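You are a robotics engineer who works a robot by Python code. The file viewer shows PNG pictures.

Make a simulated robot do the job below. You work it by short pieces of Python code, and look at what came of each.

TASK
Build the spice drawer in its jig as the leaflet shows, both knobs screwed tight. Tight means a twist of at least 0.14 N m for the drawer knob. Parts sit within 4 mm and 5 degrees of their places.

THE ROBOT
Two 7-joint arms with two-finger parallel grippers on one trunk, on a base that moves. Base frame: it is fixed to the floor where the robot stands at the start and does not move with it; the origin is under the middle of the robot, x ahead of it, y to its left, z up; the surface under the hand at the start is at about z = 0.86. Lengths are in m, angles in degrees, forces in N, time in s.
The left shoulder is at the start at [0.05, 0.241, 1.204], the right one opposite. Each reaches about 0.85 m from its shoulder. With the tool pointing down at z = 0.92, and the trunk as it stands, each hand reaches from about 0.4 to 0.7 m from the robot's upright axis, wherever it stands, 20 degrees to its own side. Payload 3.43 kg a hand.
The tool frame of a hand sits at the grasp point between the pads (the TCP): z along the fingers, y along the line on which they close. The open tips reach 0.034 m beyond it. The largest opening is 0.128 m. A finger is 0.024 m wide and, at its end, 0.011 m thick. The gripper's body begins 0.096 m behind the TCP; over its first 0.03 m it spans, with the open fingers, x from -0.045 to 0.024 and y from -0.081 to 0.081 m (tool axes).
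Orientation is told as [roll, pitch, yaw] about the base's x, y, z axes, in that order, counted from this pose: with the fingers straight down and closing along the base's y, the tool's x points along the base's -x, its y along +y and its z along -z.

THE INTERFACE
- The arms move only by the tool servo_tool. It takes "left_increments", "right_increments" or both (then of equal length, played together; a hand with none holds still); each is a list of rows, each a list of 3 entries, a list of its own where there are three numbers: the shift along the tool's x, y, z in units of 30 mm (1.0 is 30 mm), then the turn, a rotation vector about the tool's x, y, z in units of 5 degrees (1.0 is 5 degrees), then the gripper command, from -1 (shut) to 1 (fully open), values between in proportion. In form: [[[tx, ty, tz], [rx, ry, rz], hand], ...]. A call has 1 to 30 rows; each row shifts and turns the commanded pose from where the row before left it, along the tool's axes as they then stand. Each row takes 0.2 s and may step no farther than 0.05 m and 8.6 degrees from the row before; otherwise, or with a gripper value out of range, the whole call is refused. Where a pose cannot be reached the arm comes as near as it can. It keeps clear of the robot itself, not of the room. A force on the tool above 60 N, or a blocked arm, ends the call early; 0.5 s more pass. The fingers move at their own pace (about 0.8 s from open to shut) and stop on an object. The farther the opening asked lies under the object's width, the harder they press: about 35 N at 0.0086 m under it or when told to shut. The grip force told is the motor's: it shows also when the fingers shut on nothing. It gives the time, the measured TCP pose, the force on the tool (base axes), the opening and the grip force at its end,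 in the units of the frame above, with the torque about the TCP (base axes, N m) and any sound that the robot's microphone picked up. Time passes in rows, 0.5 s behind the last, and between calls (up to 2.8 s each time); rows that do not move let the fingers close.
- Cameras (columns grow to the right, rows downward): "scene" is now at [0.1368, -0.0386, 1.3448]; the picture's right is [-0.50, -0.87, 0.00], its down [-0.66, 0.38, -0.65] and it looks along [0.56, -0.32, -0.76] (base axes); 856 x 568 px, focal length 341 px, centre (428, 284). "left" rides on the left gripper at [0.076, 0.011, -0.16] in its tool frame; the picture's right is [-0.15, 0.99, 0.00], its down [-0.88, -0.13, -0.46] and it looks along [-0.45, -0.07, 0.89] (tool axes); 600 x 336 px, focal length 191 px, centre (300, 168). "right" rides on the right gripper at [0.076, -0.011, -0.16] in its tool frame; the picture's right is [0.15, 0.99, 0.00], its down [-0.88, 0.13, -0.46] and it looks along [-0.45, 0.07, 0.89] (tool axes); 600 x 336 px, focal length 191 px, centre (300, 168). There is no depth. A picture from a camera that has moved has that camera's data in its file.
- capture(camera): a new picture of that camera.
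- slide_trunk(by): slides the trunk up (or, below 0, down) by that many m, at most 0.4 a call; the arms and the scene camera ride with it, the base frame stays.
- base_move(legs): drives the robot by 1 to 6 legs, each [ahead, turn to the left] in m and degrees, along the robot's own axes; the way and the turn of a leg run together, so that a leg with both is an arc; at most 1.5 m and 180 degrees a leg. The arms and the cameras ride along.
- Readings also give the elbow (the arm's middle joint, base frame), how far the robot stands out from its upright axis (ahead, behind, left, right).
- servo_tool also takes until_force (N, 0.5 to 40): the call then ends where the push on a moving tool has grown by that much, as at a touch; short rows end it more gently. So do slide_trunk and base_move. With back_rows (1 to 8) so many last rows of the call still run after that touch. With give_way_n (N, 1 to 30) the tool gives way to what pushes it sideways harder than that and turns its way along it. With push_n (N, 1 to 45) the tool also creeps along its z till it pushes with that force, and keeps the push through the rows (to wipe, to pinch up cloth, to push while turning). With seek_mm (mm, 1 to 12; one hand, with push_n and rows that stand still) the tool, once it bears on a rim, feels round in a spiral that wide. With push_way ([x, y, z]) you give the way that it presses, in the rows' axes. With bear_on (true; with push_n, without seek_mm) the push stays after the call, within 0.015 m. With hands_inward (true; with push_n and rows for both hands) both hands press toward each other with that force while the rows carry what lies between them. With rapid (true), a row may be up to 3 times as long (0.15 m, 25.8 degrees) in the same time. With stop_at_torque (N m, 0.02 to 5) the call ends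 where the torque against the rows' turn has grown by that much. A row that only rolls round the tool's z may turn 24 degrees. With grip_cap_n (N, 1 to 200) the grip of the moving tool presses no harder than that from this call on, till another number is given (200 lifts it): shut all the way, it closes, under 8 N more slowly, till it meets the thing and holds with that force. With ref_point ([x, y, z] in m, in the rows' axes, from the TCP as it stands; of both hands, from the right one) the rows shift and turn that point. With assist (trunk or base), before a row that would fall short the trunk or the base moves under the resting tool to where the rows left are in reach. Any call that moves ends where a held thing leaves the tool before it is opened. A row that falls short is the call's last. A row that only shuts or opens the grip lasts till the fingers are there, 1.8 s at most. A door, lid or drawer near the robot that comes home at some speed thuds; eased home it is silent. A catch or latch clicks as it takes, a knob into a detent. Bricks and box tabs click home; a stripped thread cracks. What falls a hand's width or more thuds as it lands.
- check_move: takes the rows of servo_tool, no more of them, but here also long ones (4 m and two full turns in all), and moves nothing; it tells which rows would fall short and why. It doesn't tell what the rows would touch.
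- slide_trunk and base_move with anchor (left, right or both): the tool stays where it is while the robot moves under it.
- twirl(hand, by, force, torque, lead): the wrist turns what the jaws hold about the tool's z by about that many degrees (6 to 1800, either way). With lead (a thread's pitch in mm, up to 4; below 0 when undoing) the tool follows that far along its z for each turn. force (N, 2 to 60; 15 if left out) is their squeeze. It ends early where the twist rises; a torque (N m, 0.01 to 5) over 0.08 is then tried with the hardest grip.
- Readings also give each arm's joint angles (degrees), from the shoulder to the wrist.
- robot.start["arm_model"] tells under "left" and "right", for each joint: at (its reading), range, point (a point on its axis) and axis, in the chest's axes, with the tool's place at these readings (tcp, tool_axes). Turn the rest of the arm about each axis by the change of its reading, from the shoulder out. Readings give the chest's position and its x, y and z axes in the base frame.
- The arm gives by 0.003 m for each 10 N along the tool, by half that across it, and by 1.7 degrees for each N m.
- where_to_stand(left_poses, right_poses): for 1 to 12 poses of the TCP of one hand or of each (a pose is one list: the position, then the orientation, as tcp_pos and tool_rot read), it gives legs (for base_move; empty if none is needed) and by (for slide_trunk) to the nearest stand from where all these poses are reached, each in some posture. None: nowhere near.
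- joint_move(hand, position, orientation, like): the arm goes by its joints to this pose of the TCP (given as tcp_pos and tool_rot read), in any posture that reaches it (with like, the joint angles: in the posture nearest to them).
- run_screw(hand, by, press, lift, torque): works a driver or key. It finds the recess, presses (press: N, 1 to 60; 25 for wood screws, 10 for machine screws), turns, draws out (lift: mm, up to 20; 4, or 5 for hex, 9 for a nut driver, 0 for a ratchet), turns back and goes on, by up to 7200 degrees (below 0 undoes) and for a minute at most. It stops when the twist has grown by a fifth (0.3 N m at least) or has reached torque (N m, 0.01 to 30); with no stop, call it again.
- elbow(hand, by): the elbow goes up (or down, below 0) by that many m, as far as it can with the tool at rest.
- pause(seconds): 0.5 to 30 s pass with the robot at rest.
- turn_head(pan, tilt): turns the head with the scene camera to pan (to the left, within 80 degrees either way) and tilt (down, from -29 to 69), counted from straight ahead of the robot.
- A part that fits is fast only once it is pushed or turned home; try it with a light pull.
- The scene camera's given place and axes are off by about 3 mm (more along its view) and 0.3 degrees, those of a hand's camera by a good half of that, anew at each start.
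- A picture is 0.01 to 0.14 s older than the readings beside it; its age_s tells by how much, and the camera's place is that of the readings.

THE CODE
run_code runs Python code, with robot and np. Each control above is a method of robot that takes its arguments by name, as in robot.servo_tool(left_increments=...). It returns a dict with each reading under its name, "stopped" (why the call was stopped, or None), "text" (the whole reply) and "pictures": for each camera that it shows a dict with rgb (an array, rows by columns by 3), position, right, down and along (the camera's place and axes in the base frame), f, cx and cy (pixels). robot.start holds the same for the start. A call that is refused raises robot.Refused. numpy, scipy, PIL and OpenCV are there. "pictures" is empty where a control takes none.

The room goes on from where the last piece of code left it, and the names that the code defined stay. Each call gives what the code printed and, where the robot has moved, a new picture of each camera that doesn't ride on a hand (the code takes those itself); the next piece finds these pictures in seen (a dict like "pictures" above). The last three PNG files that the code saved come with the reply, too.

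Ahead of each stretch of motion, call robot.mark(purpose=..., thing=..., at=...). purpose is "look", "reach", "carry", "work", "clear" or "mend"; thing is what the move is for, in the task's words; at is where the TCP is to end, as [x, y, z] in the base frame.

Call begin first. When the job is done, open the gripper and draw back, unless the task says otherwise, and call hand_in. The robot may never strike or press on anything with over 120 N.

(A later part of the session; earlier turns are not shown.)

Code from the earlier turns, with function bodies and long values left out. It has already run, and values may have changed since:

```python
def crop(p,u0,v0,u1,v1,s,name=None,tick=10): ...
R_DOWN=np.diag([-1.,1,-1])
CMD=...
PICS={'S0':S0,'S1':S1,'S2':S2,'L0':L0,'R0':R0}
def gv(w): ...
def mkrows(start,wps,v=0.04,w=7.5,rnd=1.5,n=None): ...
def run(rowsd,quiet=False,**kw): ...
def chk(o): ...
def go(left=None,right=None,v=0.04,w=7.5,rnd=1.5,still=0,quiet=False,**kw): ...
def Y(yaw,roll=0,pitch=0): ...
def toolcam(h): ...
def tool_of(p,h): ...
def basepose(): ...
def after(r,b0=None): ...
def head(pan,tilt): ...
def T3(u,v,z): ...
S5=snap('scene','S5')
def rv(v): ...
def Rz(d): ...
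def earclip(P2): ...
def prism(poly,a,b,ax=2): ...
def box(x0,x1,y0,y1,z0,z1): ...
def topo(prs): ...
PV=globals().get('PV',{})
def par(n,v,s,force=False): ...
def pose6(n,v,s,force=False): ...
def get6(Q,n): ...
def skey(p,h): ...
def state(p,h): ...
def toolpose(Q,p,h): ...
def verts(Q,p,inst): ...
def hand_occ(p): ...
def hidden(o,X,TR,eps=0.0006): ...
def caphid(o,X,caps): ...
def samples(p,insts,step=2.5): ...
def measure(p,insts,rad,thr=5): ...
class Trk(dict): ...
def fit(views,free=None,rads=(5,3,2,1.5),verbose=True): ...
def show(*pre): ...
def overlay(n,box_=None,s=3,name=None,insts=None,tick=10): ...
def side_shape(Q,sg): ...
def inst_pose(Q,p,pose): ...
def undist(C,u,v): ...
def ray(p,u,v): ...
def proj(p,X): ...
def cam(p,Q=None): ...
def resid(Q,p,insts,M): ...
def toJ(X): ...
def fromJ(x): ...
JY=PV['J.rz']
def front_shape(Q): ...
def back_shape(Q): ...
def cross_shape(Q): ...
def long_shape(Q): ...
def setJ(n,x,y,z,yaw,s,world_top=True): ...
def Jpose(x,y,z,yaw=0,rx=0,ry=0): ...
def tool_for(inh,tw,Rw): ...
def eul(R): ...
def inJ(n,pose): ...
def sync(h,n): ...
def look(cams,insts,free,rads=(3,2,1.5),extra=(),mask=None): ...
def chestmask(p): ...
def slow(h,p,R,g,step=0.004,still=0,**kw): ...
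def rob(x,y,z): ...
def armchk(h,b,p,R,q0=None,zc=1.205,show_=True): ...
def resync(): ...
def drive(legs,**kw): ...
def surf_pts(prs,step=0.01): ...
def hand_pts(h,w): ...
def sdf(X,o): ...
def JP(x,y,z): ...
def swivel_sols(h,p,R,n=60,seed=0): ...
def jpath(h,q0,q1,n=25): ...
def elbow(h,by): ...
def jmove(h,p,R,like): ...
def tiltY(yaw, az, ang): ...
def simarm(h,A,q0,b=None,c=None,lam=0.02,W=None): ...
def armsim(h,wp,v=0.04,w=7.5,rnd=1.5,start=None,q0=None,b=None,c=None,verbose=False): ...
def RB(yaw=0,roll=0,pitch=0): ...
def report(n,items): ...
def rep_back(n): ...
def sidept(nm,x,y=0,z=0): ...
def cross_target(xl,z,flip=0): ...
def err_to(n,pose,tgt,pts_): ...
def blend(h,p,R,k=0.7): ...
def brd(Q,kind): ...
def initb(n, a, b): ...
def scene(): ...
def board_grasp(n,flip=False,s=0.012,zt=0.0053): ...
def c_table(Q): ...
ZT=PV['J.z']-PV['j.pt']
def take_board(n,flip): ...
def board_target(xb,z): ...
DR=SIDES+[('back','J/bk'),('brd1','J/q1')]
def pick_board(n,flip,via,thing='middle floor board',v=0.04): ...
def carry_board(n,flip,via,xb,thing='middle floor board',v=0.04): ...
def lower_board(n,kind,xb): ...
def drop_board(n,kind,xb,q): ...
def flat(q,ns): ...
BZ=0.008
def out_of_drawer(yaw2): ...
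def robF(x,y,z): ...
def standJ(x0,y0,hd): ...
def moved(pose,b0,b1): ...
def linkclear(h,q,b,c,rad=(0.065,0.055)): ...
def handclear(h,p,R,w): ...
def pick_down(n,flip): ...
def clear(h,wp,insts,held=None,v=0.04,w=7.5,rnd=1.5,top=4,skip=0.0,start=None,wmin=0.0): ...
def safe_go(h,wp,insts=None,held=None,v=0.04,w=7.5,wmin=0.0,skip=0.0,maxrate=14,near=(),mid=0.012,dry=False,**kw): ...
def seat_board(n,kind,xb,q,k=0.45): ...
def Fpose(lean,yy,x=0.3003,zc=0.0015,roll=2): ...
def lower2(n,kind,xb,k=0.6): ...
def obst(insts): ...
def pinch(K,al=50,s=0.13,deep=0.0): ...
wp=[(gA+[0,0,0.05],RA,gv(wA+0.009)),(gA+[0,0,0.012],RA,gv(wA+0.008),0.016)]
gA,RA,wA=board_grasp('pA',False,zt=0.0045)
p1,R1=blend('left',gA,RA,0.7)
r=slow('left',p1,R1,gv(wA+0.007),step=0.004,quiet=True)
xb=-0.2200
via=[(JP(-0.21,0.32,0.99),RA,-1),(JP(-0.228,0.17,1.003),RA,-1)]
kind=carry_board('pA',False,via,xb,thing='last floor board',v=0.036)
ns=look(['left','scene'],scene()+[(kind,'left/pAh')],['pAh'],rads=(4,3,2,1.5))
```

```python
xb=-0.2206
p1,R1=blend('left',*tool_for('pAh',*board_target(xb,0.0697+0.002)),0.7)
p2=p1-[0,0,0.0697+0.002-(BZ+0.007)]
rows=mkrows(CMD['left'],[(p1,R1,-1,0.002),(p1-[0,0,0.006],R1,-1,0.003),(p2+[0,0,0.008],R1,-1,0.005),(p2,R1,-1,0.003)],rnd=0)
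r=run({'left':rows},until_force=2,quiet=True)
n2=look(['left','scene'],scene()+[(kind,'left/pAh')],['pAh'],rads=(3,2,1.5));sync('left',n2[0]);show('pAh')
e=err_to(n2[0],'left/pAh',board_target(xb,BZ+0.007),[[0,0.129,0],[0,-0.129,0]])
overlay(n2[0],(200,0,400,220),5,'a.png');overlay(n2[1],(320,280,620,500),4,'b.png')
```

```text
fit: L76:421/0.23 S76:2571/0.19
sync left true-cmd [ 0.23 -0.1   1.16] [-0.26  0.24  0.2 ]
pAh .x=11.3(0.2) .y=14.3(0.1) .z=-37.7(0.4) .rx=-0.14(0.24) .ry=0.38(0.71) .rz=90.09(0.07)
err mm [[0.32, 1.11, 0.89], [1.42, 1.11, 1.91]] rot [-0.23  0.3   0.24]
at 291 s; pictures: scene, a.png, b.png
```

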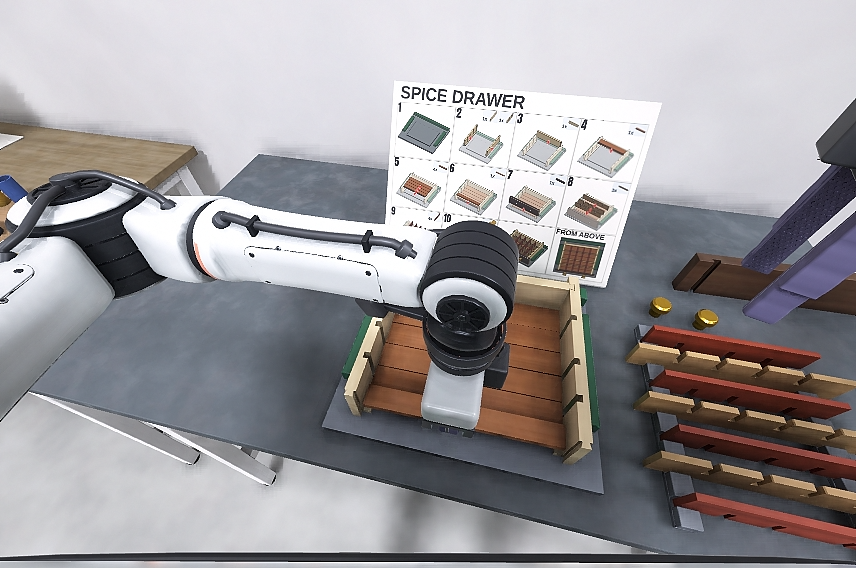

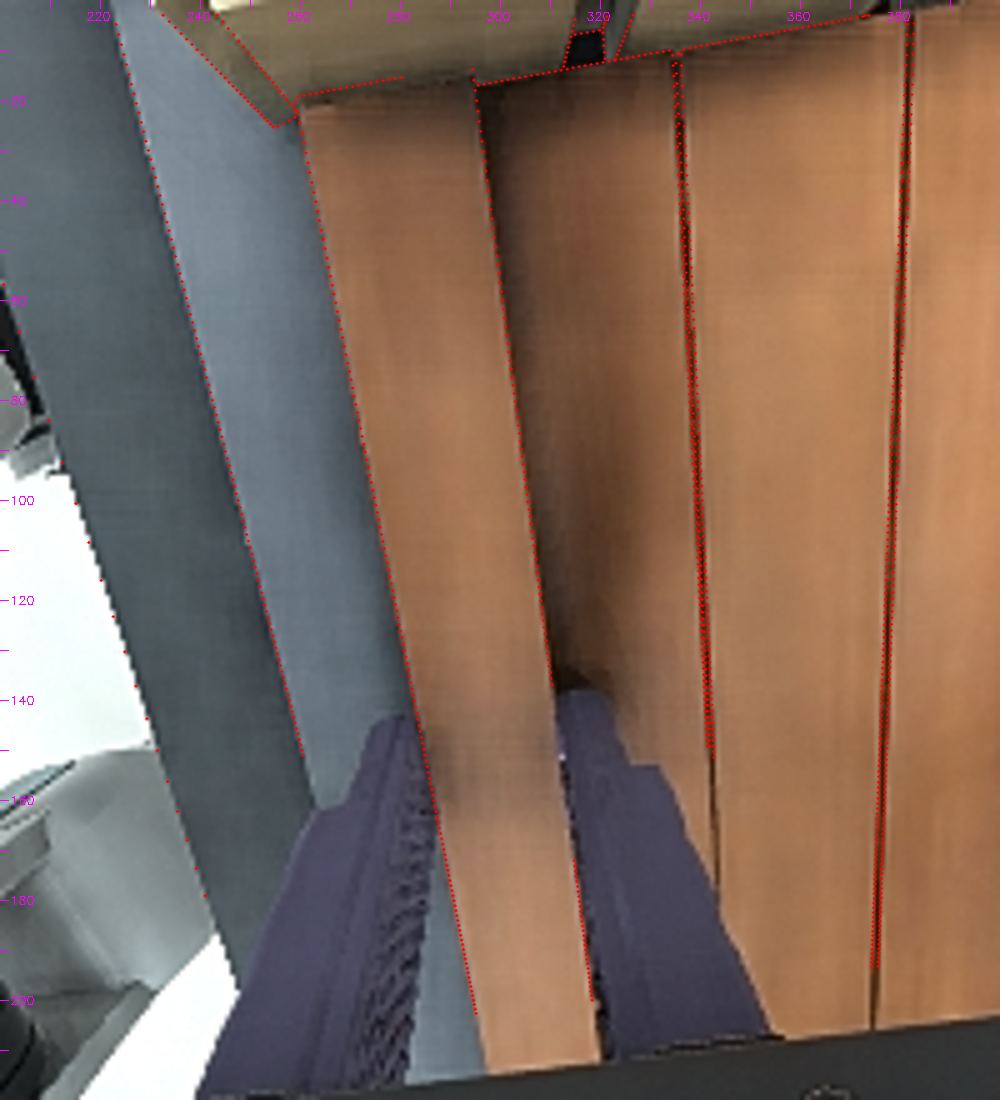

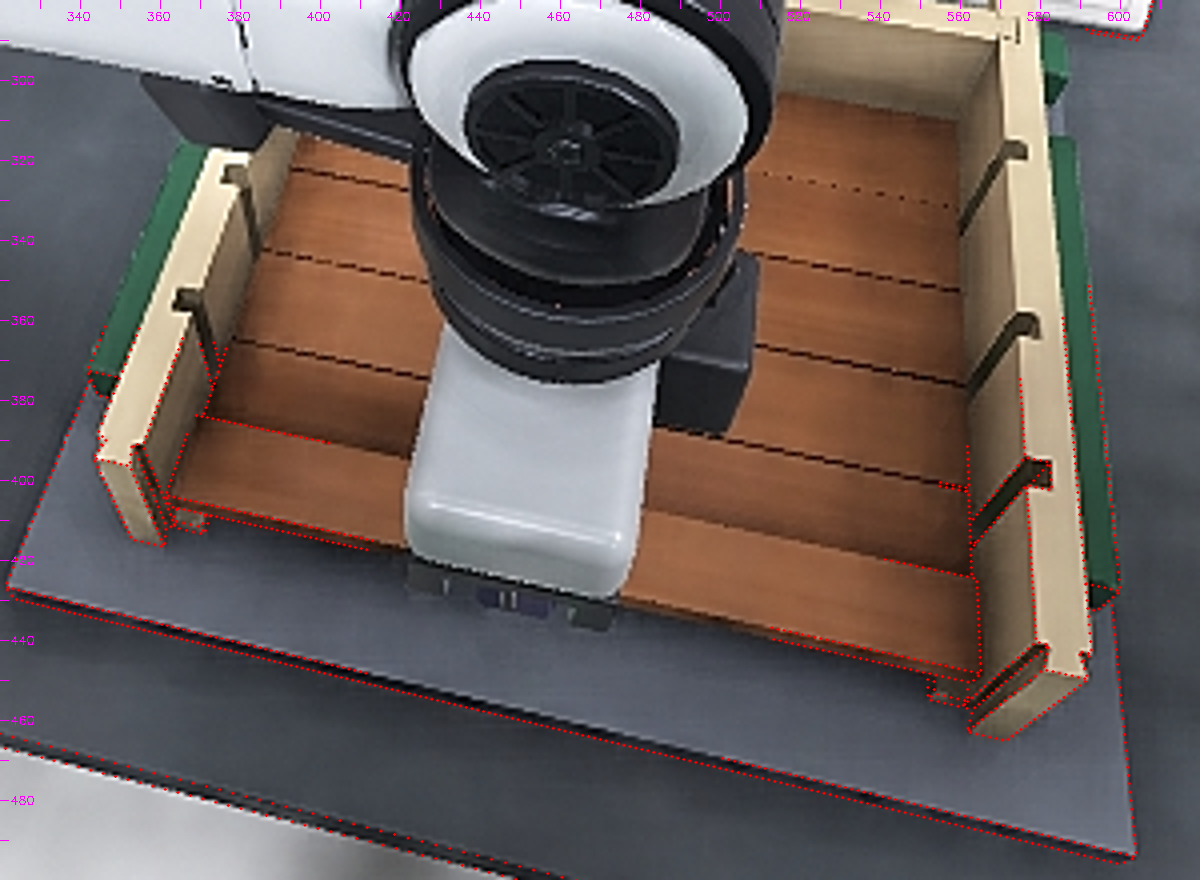

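```python
PV['pAh.x']=0.0126;PV['pAh.z']=-0.0381
robot.mark(purpose='work',thing='floor boards',at=(CMD['left'][0]+Rz(JY)@[0.006,0,0]).tolist())
p0=CMD['left'][0].copy();pt,Rt=tool_for('pAh',*board_target(-0.2136,BZ+0.0073));R1=blend('left',pt,Rt,0.6)[1];print((pt-p0)*1e3)
rows=mkrows(CMD['left'],[(p0+[0,0,pt[2]-p0[2]]+0.2*np.r_[(pt-p0)[:2],0],R1,-1,0.0015),(pt,R1,-1,0.0012)],rnd=0)+[[[0,0,0],[0,0,0],-1]]*2
r=run({'left':rows},until_force=5)
n2=look(['left','scene'],scene()+[(kind,'left/pAh')],[],rads=(2,1.5));sync('left',n2[0])
e=err_to(n2[0],'left/pAh',board_target(-0.2136,BZ+0.007),[[0,0.129,0],[0,-0.129,0]])
overlay(n2[0],(200,0,440,220),5,'a.png');crop(PICS[n2[1]],320,280,620,500,4,'b.png')
```

```text
[ 5.9558 -0.5447 -0.7026]
left t 292.9 p [ 0.3612 -0.4129  0.9253] rot [0.3, 0.2, -96.1] p-cmd [ 0.1  1.  -0.8] drot [ 0.15 -0.06 -0.28] fk-cmd [ 0.1 -0.9 -1.3] 
   F [-0.9, -0.4, -1.2] T [0.01, 0.02, 0.02] w 0.0274 35.2 q [80.7, 7.7, -89.6, 110.9, 81.0, -92.7, 0.5]
   NOTE None ["left joints allow a turn about the tool's z of: [170.0, -180.0]", 'stops so far: 2']
fit: L77:412/0.23 S77:2624/0.18
sync left true-cmd [-0.53 -0.02  0.08] [ 0.2   0.05 -0.12]
err mm [[-0.6, -0.01, 0.54], [-0.71, -0.01, 0.07]] rot [ 0.11  0.19 -0.02]
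at 293 s; pictures: scene, a.png, b.png
```

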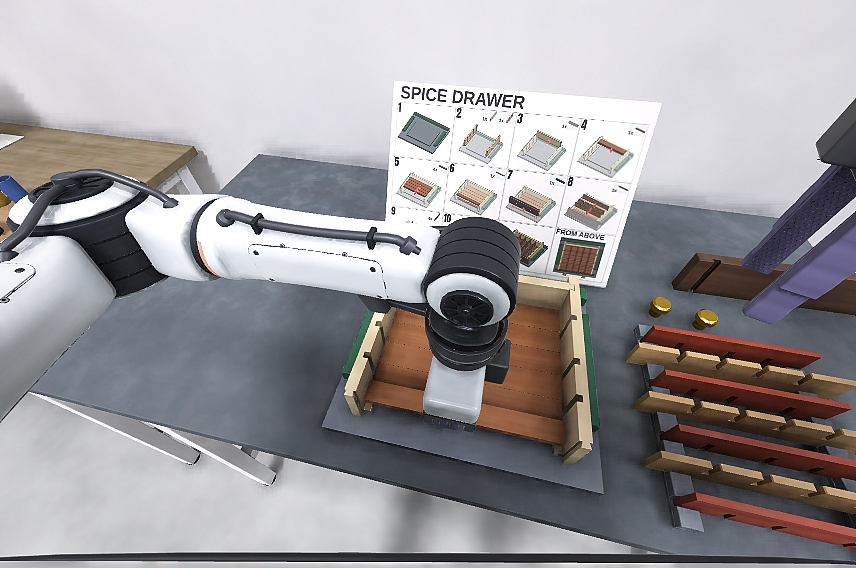

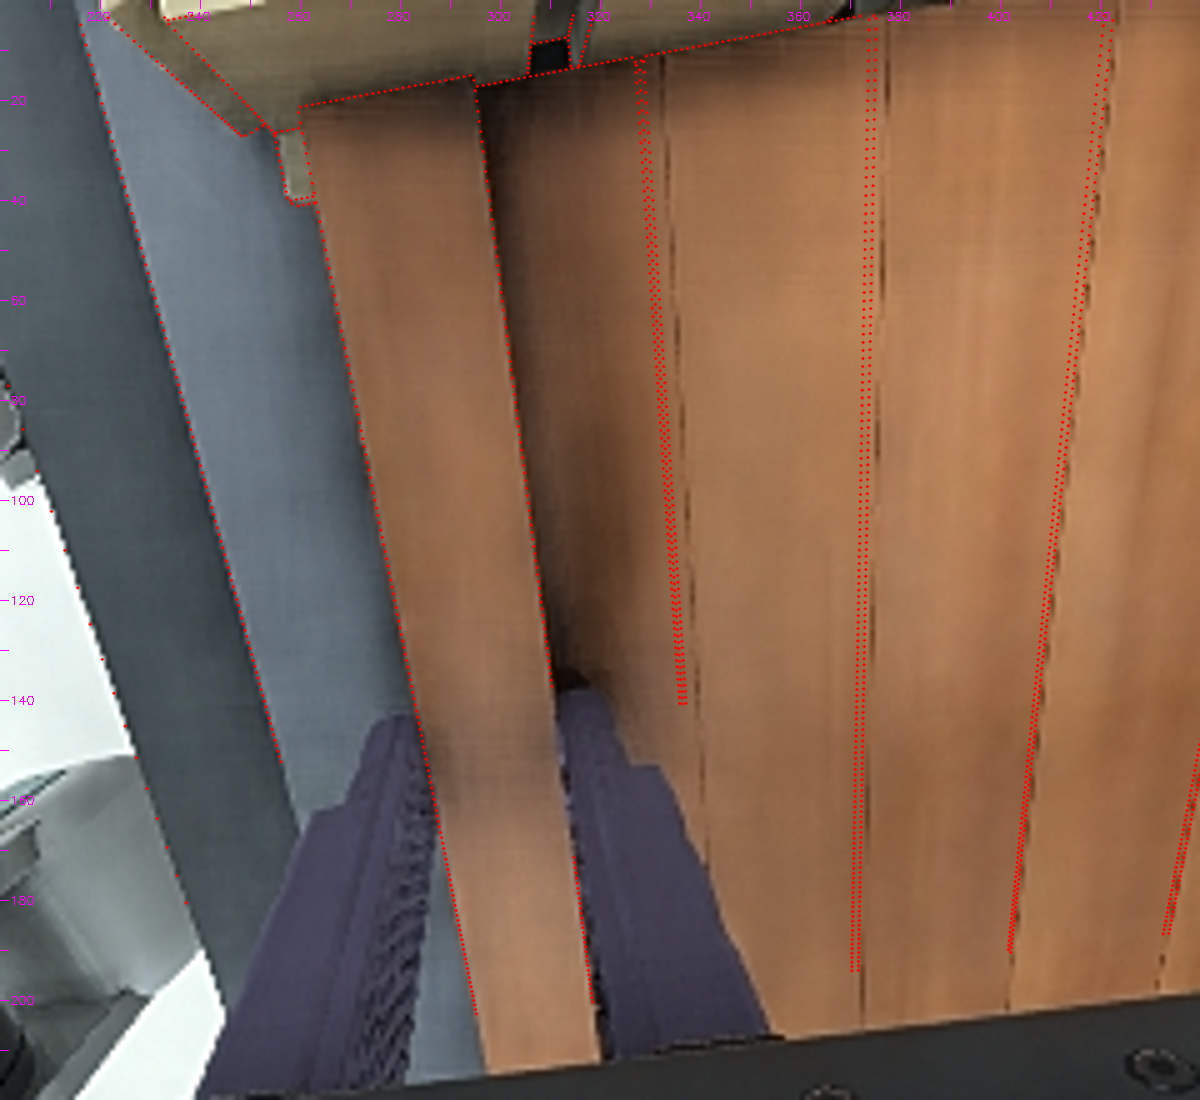

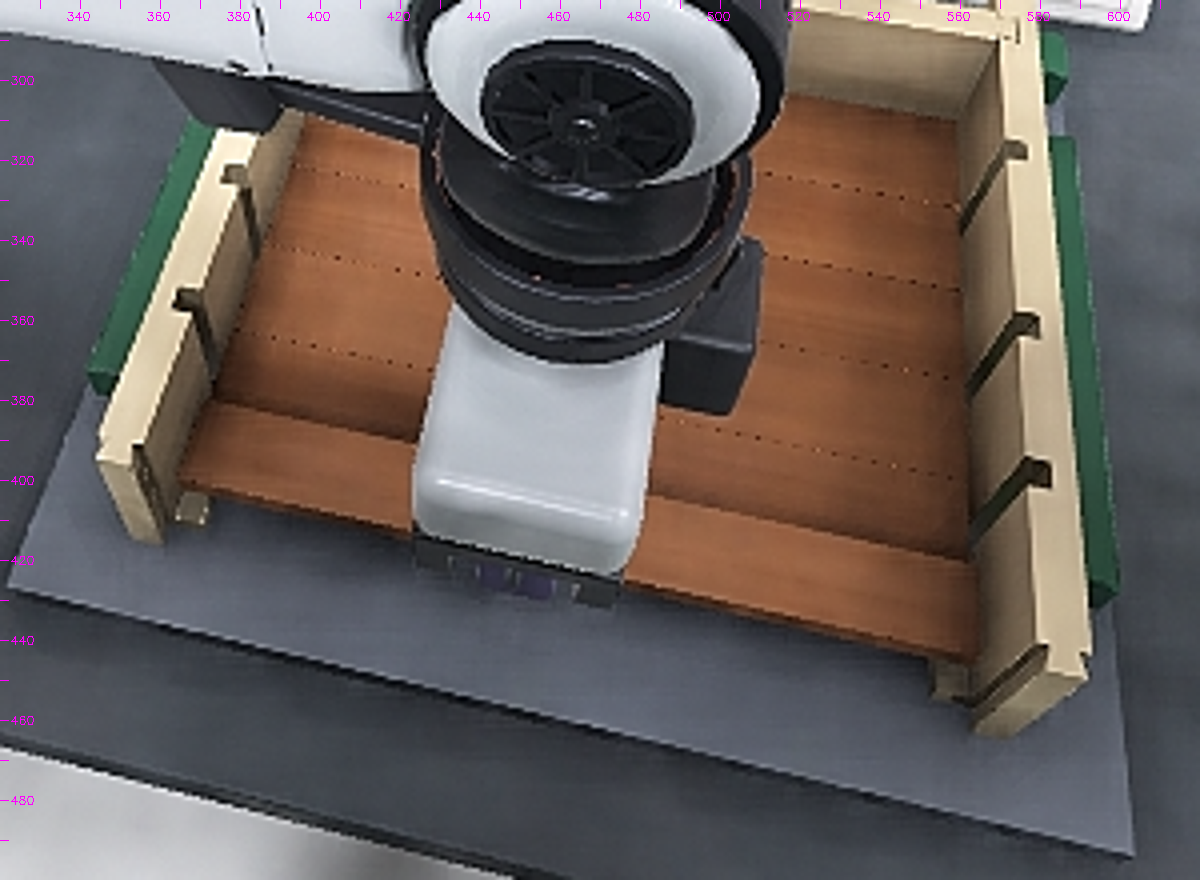

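```python
cL=cam(n2[0]);im=PICS[n2[0]]['rgb'].astype(float).sum(2);zf=0.8728+0.018
def joint_lines(n,xs,ys=np.arange(-0.03,0.115,0.004)):
    c=cam(n);im=PICS[n]['rgb'].astype(float).sum(2);out=[]
    from scipy.ndimage import map_coordinates
    for x in xs:
        dx=np.arange(-0.005,0.00501,0.0001);prof=[]
        for d in dx:
            uv=np.array([proj(c,JP(x+d,y,zf)) for y in ys]);prof.append(map_coordinates(im,[uv[:,1]-.5,uv[:,0]-.5],order=1).mean())
        prof=np.array(prof);prof-=np.linspace(prof[0],prof[-1],len(prof));out.append(round((x+dx[prof.argmin()])*1e3,1))
    return out
print(joint_lines(n2[0],[-0.074,-0.1105,-0.147,-0.184],ys=np.arange(0.03,0.12,0.002)))
```

```text
[np.float64(-73.4), np.float64(-110.1), np.float64(-146.7), np.float64(-183.4)]
at 293 s; pictures: none, as the robot has not moved
```

```python
for q,x in(('q2',-0.0735),('q3',-0.1102),('q4',-0.1468),('q5',-0.1835)): pose6(q,[x,0.0003,0.008,0,0,0],[.001,.001,0,0,0,.3],True)
xb=-0.2207
pt,Rt=tool_for('pAh',*board_target(xb,BZ+0.0073));robot.mark(purpose='carry',thing='last floor board',at=pt.tolist());R1=CMD['left'][1]
rows=mkrows(CMD['left'],[(pt,R1,-1,0.0022),(pt-[0,0,0.003],R1,-1,0.001)],rnd=0)+[[[0,0,0],[0,0,0],-1]]
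r=run({'left':rows},until_force=1.8)
n2=look(['left','scene'],scene()+[(kind,'left/pAh')],[],rads=(2,1.5));sync('left',n2[0])
e=err_to(n2[0],'left/pAh',board_target(xb,BZ+0.006),[[0,0.129,0],[0,-0.129,0]])
overlay(n2[0],(200,0,440,220),5,'a.png')
```

```text
left t 294.8 p [ 0.3562 -0.4134  0.9235] rot [0.4, 0.2, -96.1] p-cmd [ 2.2 -0.2  0.4] drot [-0.06 -0.21 -0.15] fk-cmd [ 2.1 -0.7  0.1] 
   F [0.3, 0.5, -0.2] T [0.0, 0.02, -0.03] w 0.0274 35.5 q [80.5, 7.8, -89.9, 112.1, 80.5, -92.7, 1.6]
   NOTE stopped in row 7 (left hand): the force on the tool changed by as much as was asked; the commanded pose now lies on the row's line, as far along as the tool got ["left joints allow a turn about the tool's z of: [170.0, -170.0]", 'stops so far: 2', "stopped in row 7 (left hand): the force on the tool changed by as much as was asked; the commanded pose now lies on the row's line, as far along as the tool got"]
fit: L78:634/0.32 S78:2527/0.17
sync left true-cmd [-1.68  0.06  0.78] [0.06 0.12 0.1 ]
err mm [[0.58, -0.08, -0.34], [0.22, -0.08, -0.84]] rot [ 0.11  0.11 -0.08]
at 295 s; pictures: scene, a.png
```

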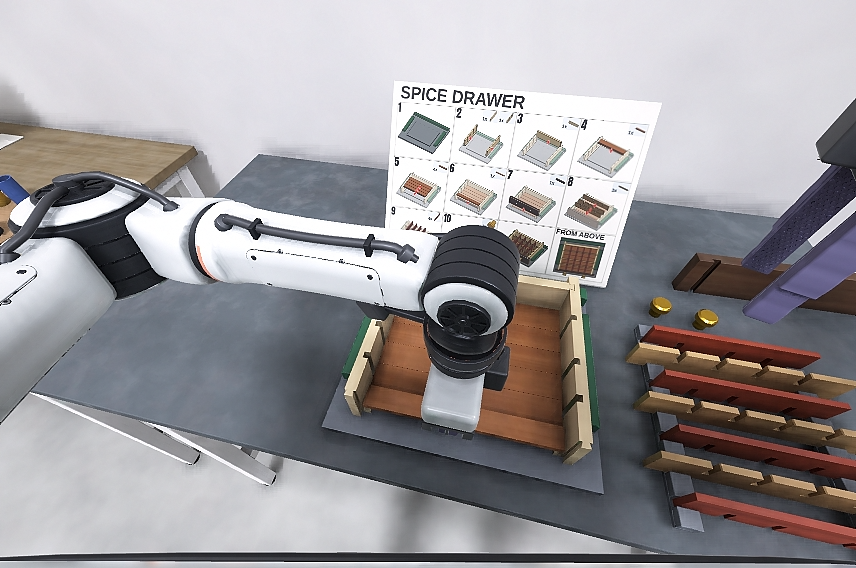

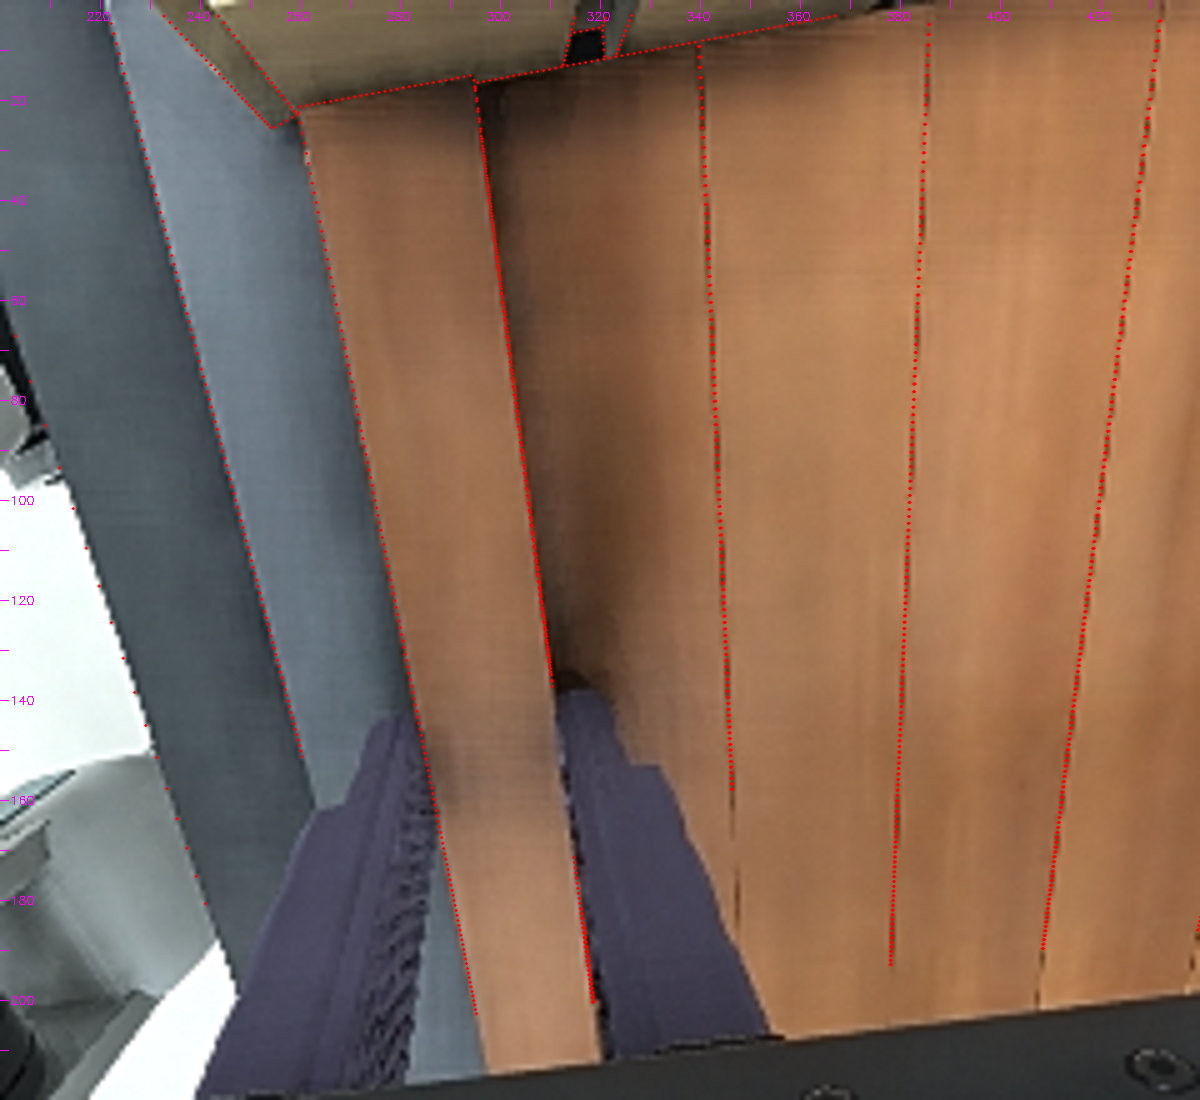

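```python
robot.mark(purpose='clear',thing='last floor board',at=CMD['left'][0].tolist())
rows=mkrows(CMD['left'],[(CMD['left'][0]+Rz(JY)@[-0.0005,0,0.0002],CMD['left'][1],-1)],rnd=0,n=1)+[[[0,0,0],[0,0,0],-1],[[0,0,0],[0,0,0],gv(0.035)]]
r=run({'left':rows},quiet=True);print(r['left_force'],r['left_grip_width'],[l for l in r['text'].split('\n') if 'sound' in l])
pose6('q6',[-0.2208,0,BZ,0,0,0],[.002,.001,.002,.5,2,.5],True);DR.append(('brd6','J/q6'))
ns=look(['left','scene'],scene(),['q6'],rads=(3,2,1.5));sync('left',ns[0]);show('q6')
overlay(ns[0],(200,0,400,220),5,'a.png');crop(PICS[ns[1]],320,340,620,500,5,'b.png')
```

```text
[0.9, 0.1, -0.1] 0.0346 []
fit: L79:510/0.39 S79:2516/0.18
sync left true-cmd [ 0.01  0.03 -0.15] [-0.04 -0.09 -0.14]
q6 .x=-220.6(0.2) .y=-0.7(0.2) .z=10.9(0.6) .rx=0.24(0.29) .ry=-2.32(1.38) .rz=0.07(0.09)
at 296 s; pictures: scene, a.png, b.png
```

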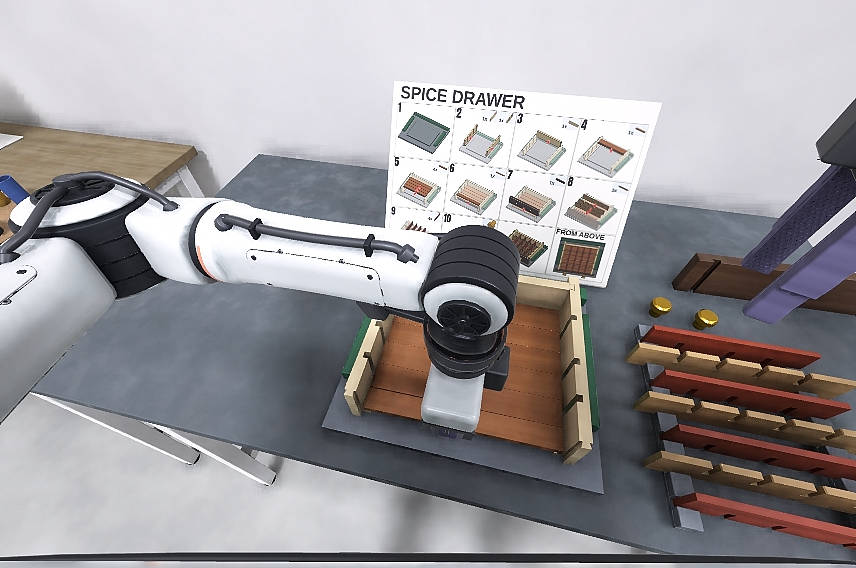

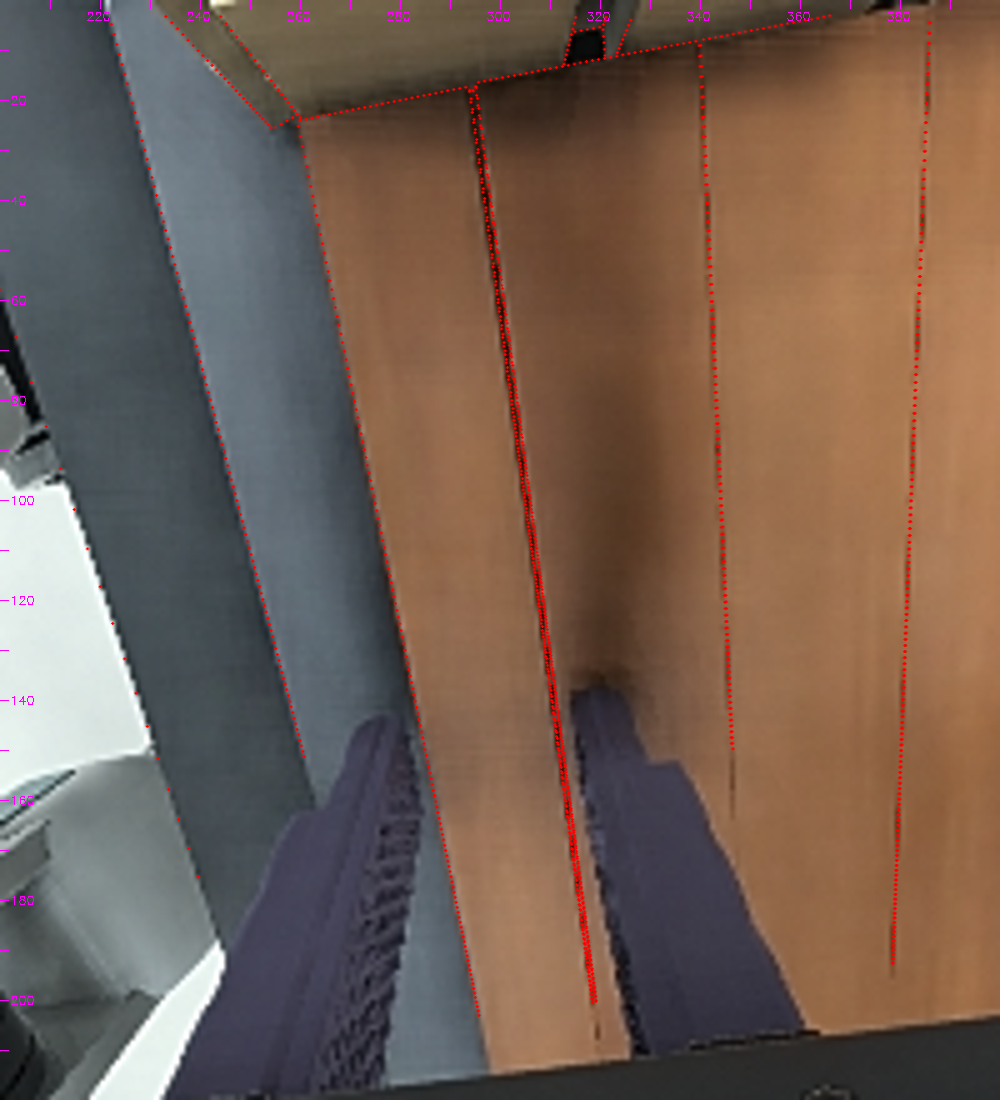

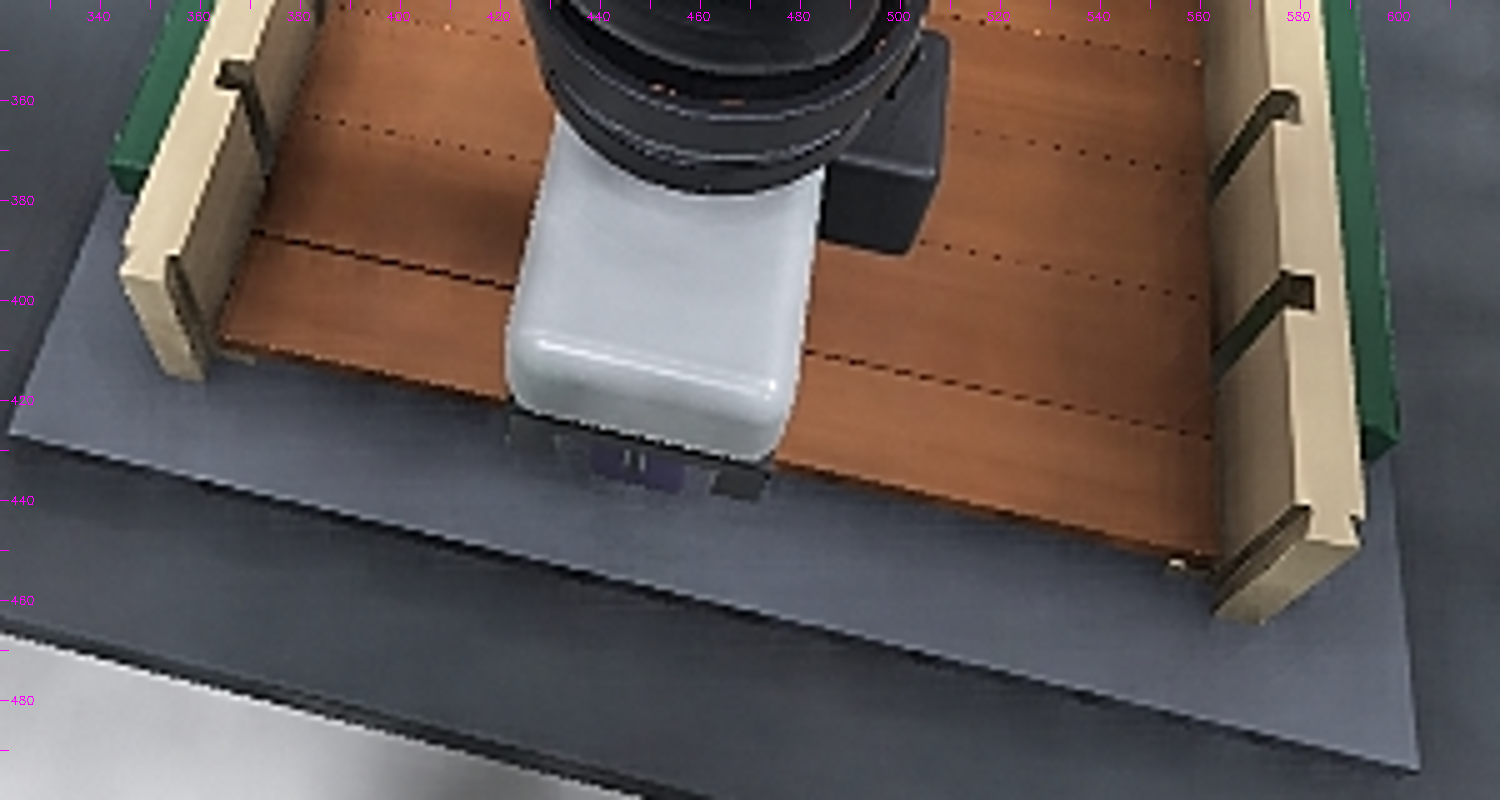

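```python
flat('q6',ns);print(joint_lines(ns[0],[-0.1835,-0.2205],ys=np.arange(0.03,0.12,0.002)))
fit(['S71','S72',ns[1]],free=['f0'],rads=(2,1.5));show('f0');print(inJ(ns[1],'top/f0'))
def front_grasp(s=0.036,dep=0.030):
    t,R=inst_pose(PV,S5,'top/f0');return t+R@[-PV['f.t']/2,-s,PV['f.H']-dep+0.034],Y(PV['f0.rz']+90)
gf,Rf=front_grasp();print(toJ(gf),eul(Rf@R_DOWN.T))
tt,Rc=CMD['left'][:2];g0=CMD['left'][2]
wl=[(tt+[0,0,0.03],Rc,g0,0.015),(JP(-0.225,0.04,1.01),Y(JY-82),g0),(rob(0.34,0.34,1.07),RB(-25),g0)]
clear('left',wl,scene(),skip=0.15);armsim('left',wl)
print(np.round(toJ(CMD['right'][0]),3));gw=gv(0.04)
wr=[(JP(0.0,-0.40,1.05),Y(JY-10),gw),(gf+[0,0,0.075],Rf,gw),(gf+[0,0,0.045],Rf,gw,0.018)]
Q=safe_go('right',wr,dry=True)
```

```text
fit: L79:504/0.40 S79:2508/0.17
q6 .x=-221.0(0.1) .y=-0.2(0.2) .z=8.0(0.6) .rx=0.00(0.29) .ry=0.00(1.38) .rz=0.25(0.07)
[np.float64(-183.6), np.float64(-220.8)]
fit: S71:1746/0.17 S72:3650/0.19 S79:2505/0.17
f0 .x=624.2(0.1) .y=-965.7(0.1) .z=0.0(0.0) .rx=0.00(0.00) .ry=0.00(0.00) .rz=175.48(0.05)
(array([  89.6 , -509.41,  -12.41]), array([   0.  ,    0.  , -178.69]))
[ 0.0981 -0.4732  0.0687] [  0.       0.     -94.5154]
clear hand [(21, 'brd6:q60', 0.0), (21, 'brd:q50', 0.0), (27, 'brd:q40', 0.0), (32, 'jig:J1', 0.0)]
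sim left rows 14 err 0.0 rate [3 8 4 5 5 3 5] margin [ 80  31  57  14  61   7 147] end [  90   77  -68  123  103 -108   23]
[-0.114 -0.265  0.239]
clear hand [(18, 'front:f00', 1.0), (92, 'table:TB0', 1.0), (105, 'long:r10', 0.59), (117, 'rack:J1', 1.0)]
sim right rows 25 err 0.0 rate [2 3 1 6 2 2 5] margin [76 73 73 27 59  0 84] end [ 86  57 -74  44  80 -97  88]
at 296 s; pictures: scene
```

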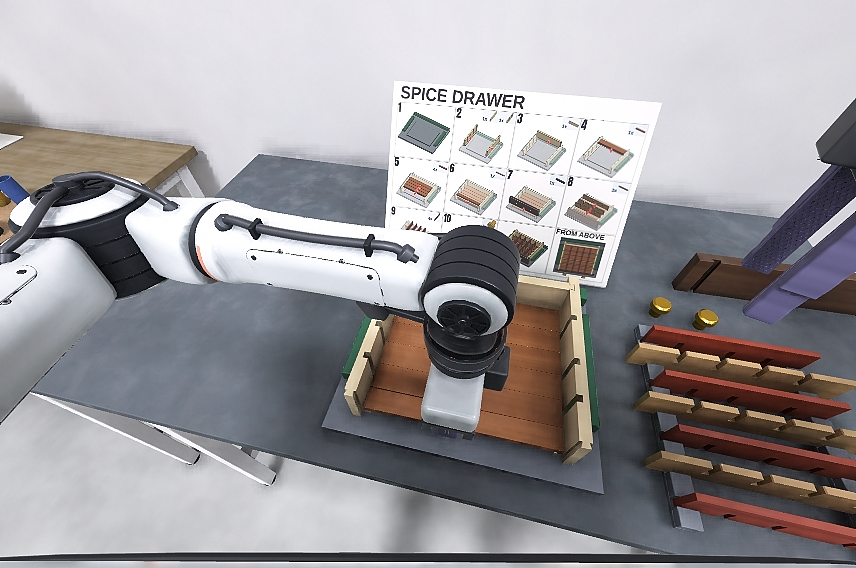

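```python
wr=[(JP(-0.085,-0.30,1.05),Y(JY+38),gw),(JP(0.02,-0.41,1.025),Y(JY-35),gw),(gf+[0,0,0.068],Rf,gw),(gf+[0,0,0.045],Rf,gw,0.016)]
Q=safe_go('right',wr,dry=True);Q=safe_go('left',wl,skip=0.15,dry=True)
robot.mark(purpose='reach',thing='front panel',at=gf.tolist())
r=go(left=wl,right=wr)
ns=look(['right','scene'],scene(),['f0']);sync('right',ns[0]);show('f0');gf,Rf=front_grasp();print((CMD['right'][0]-gf)*1e3)
overlay(ns[0],None,2,'a.png');crop(PICS[ns[0]],200,0,420,200,5,'b.png');overlay(ns[1],(320,240,640,500),4,'c.png')
```

```text
clear hand [(18, 'front:f00', 1.0), (87, 'long:r10', 0.56), (92, 'table:TB0', 1.0), (96, 'cross:t10', 0.36)]
sim right rows 24 err 0.0 rate [2 3 1 7 2 2 5] margin [76 71 72 27 59  0 84] end [ 86  57 -75  44  80 -96  88]
clear hand [(21, 'brd6:q60', 0.0), (21, 'brd:q50', 0.0), (27, 'brd:q40', 0.0), (32, 'jig:J1', 0.0)]
sim left rows 14 err 0.0 rate [3 8 4 5 5 3 5] margin [ 80  31  57  14  61   7 147] end [  90   77  -68  123  103 -108   23]
left t 301.3 p [ 0.3493 -0.0398  1.0707] rot [-0.2, -0.1, -18.7] p-cmd [-1.5 -0.5  0.7] drot [-0.22 -0.03 -0.2 ] fk-cmd [-1.3 -0.1  0.3] 
   F [0.1, -0.2, -0.5] T [0.04, 0.01, 0.01] w 0.0346 0.0 q [91.5, 77.8, -70.5, 123.7, 102.5, -107.0, 22.8]
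right t 301.3 p [ 0.6356 -0.9291  0.9844] rot [0.0, 0.0, -94.3] p-cmd [-0.7  1.4 -2.1] drot [-0.   -0.    0.22] fk-cmd [ 0.1  1.3 -0.4] 
   F [0.4, -0.1, 2.0] T [0.03, -0.01, -0.03] w 0.0398 0.1 q [83.6, 56.1, -71.0, 44.1, 77.6, -96.9, 87.4]
   NOTE None ["left joints allow a turn about the tool's z of: [190.0, -150.0]", "right joints allow a turn about the tool's z of: [80.0, -260.0]", 'stops so far: 2']
fit: R80:797/0.48 S80:3759/0.19
sync right true-cmd [-0.54  1.84 -1.54] [-0.02  0.1   0.2 ]
f0 .x=624.0(0.2) .y=-965.6(0.2) .z=0.0(0.0) .rx=0.00(0.00) .ry=0.00(0.00) .rz=175.43(0.10)
[-0.4059  1.8452 43.4589]
at 301 s; pictures: scene, a.png, b.png, c.png
```

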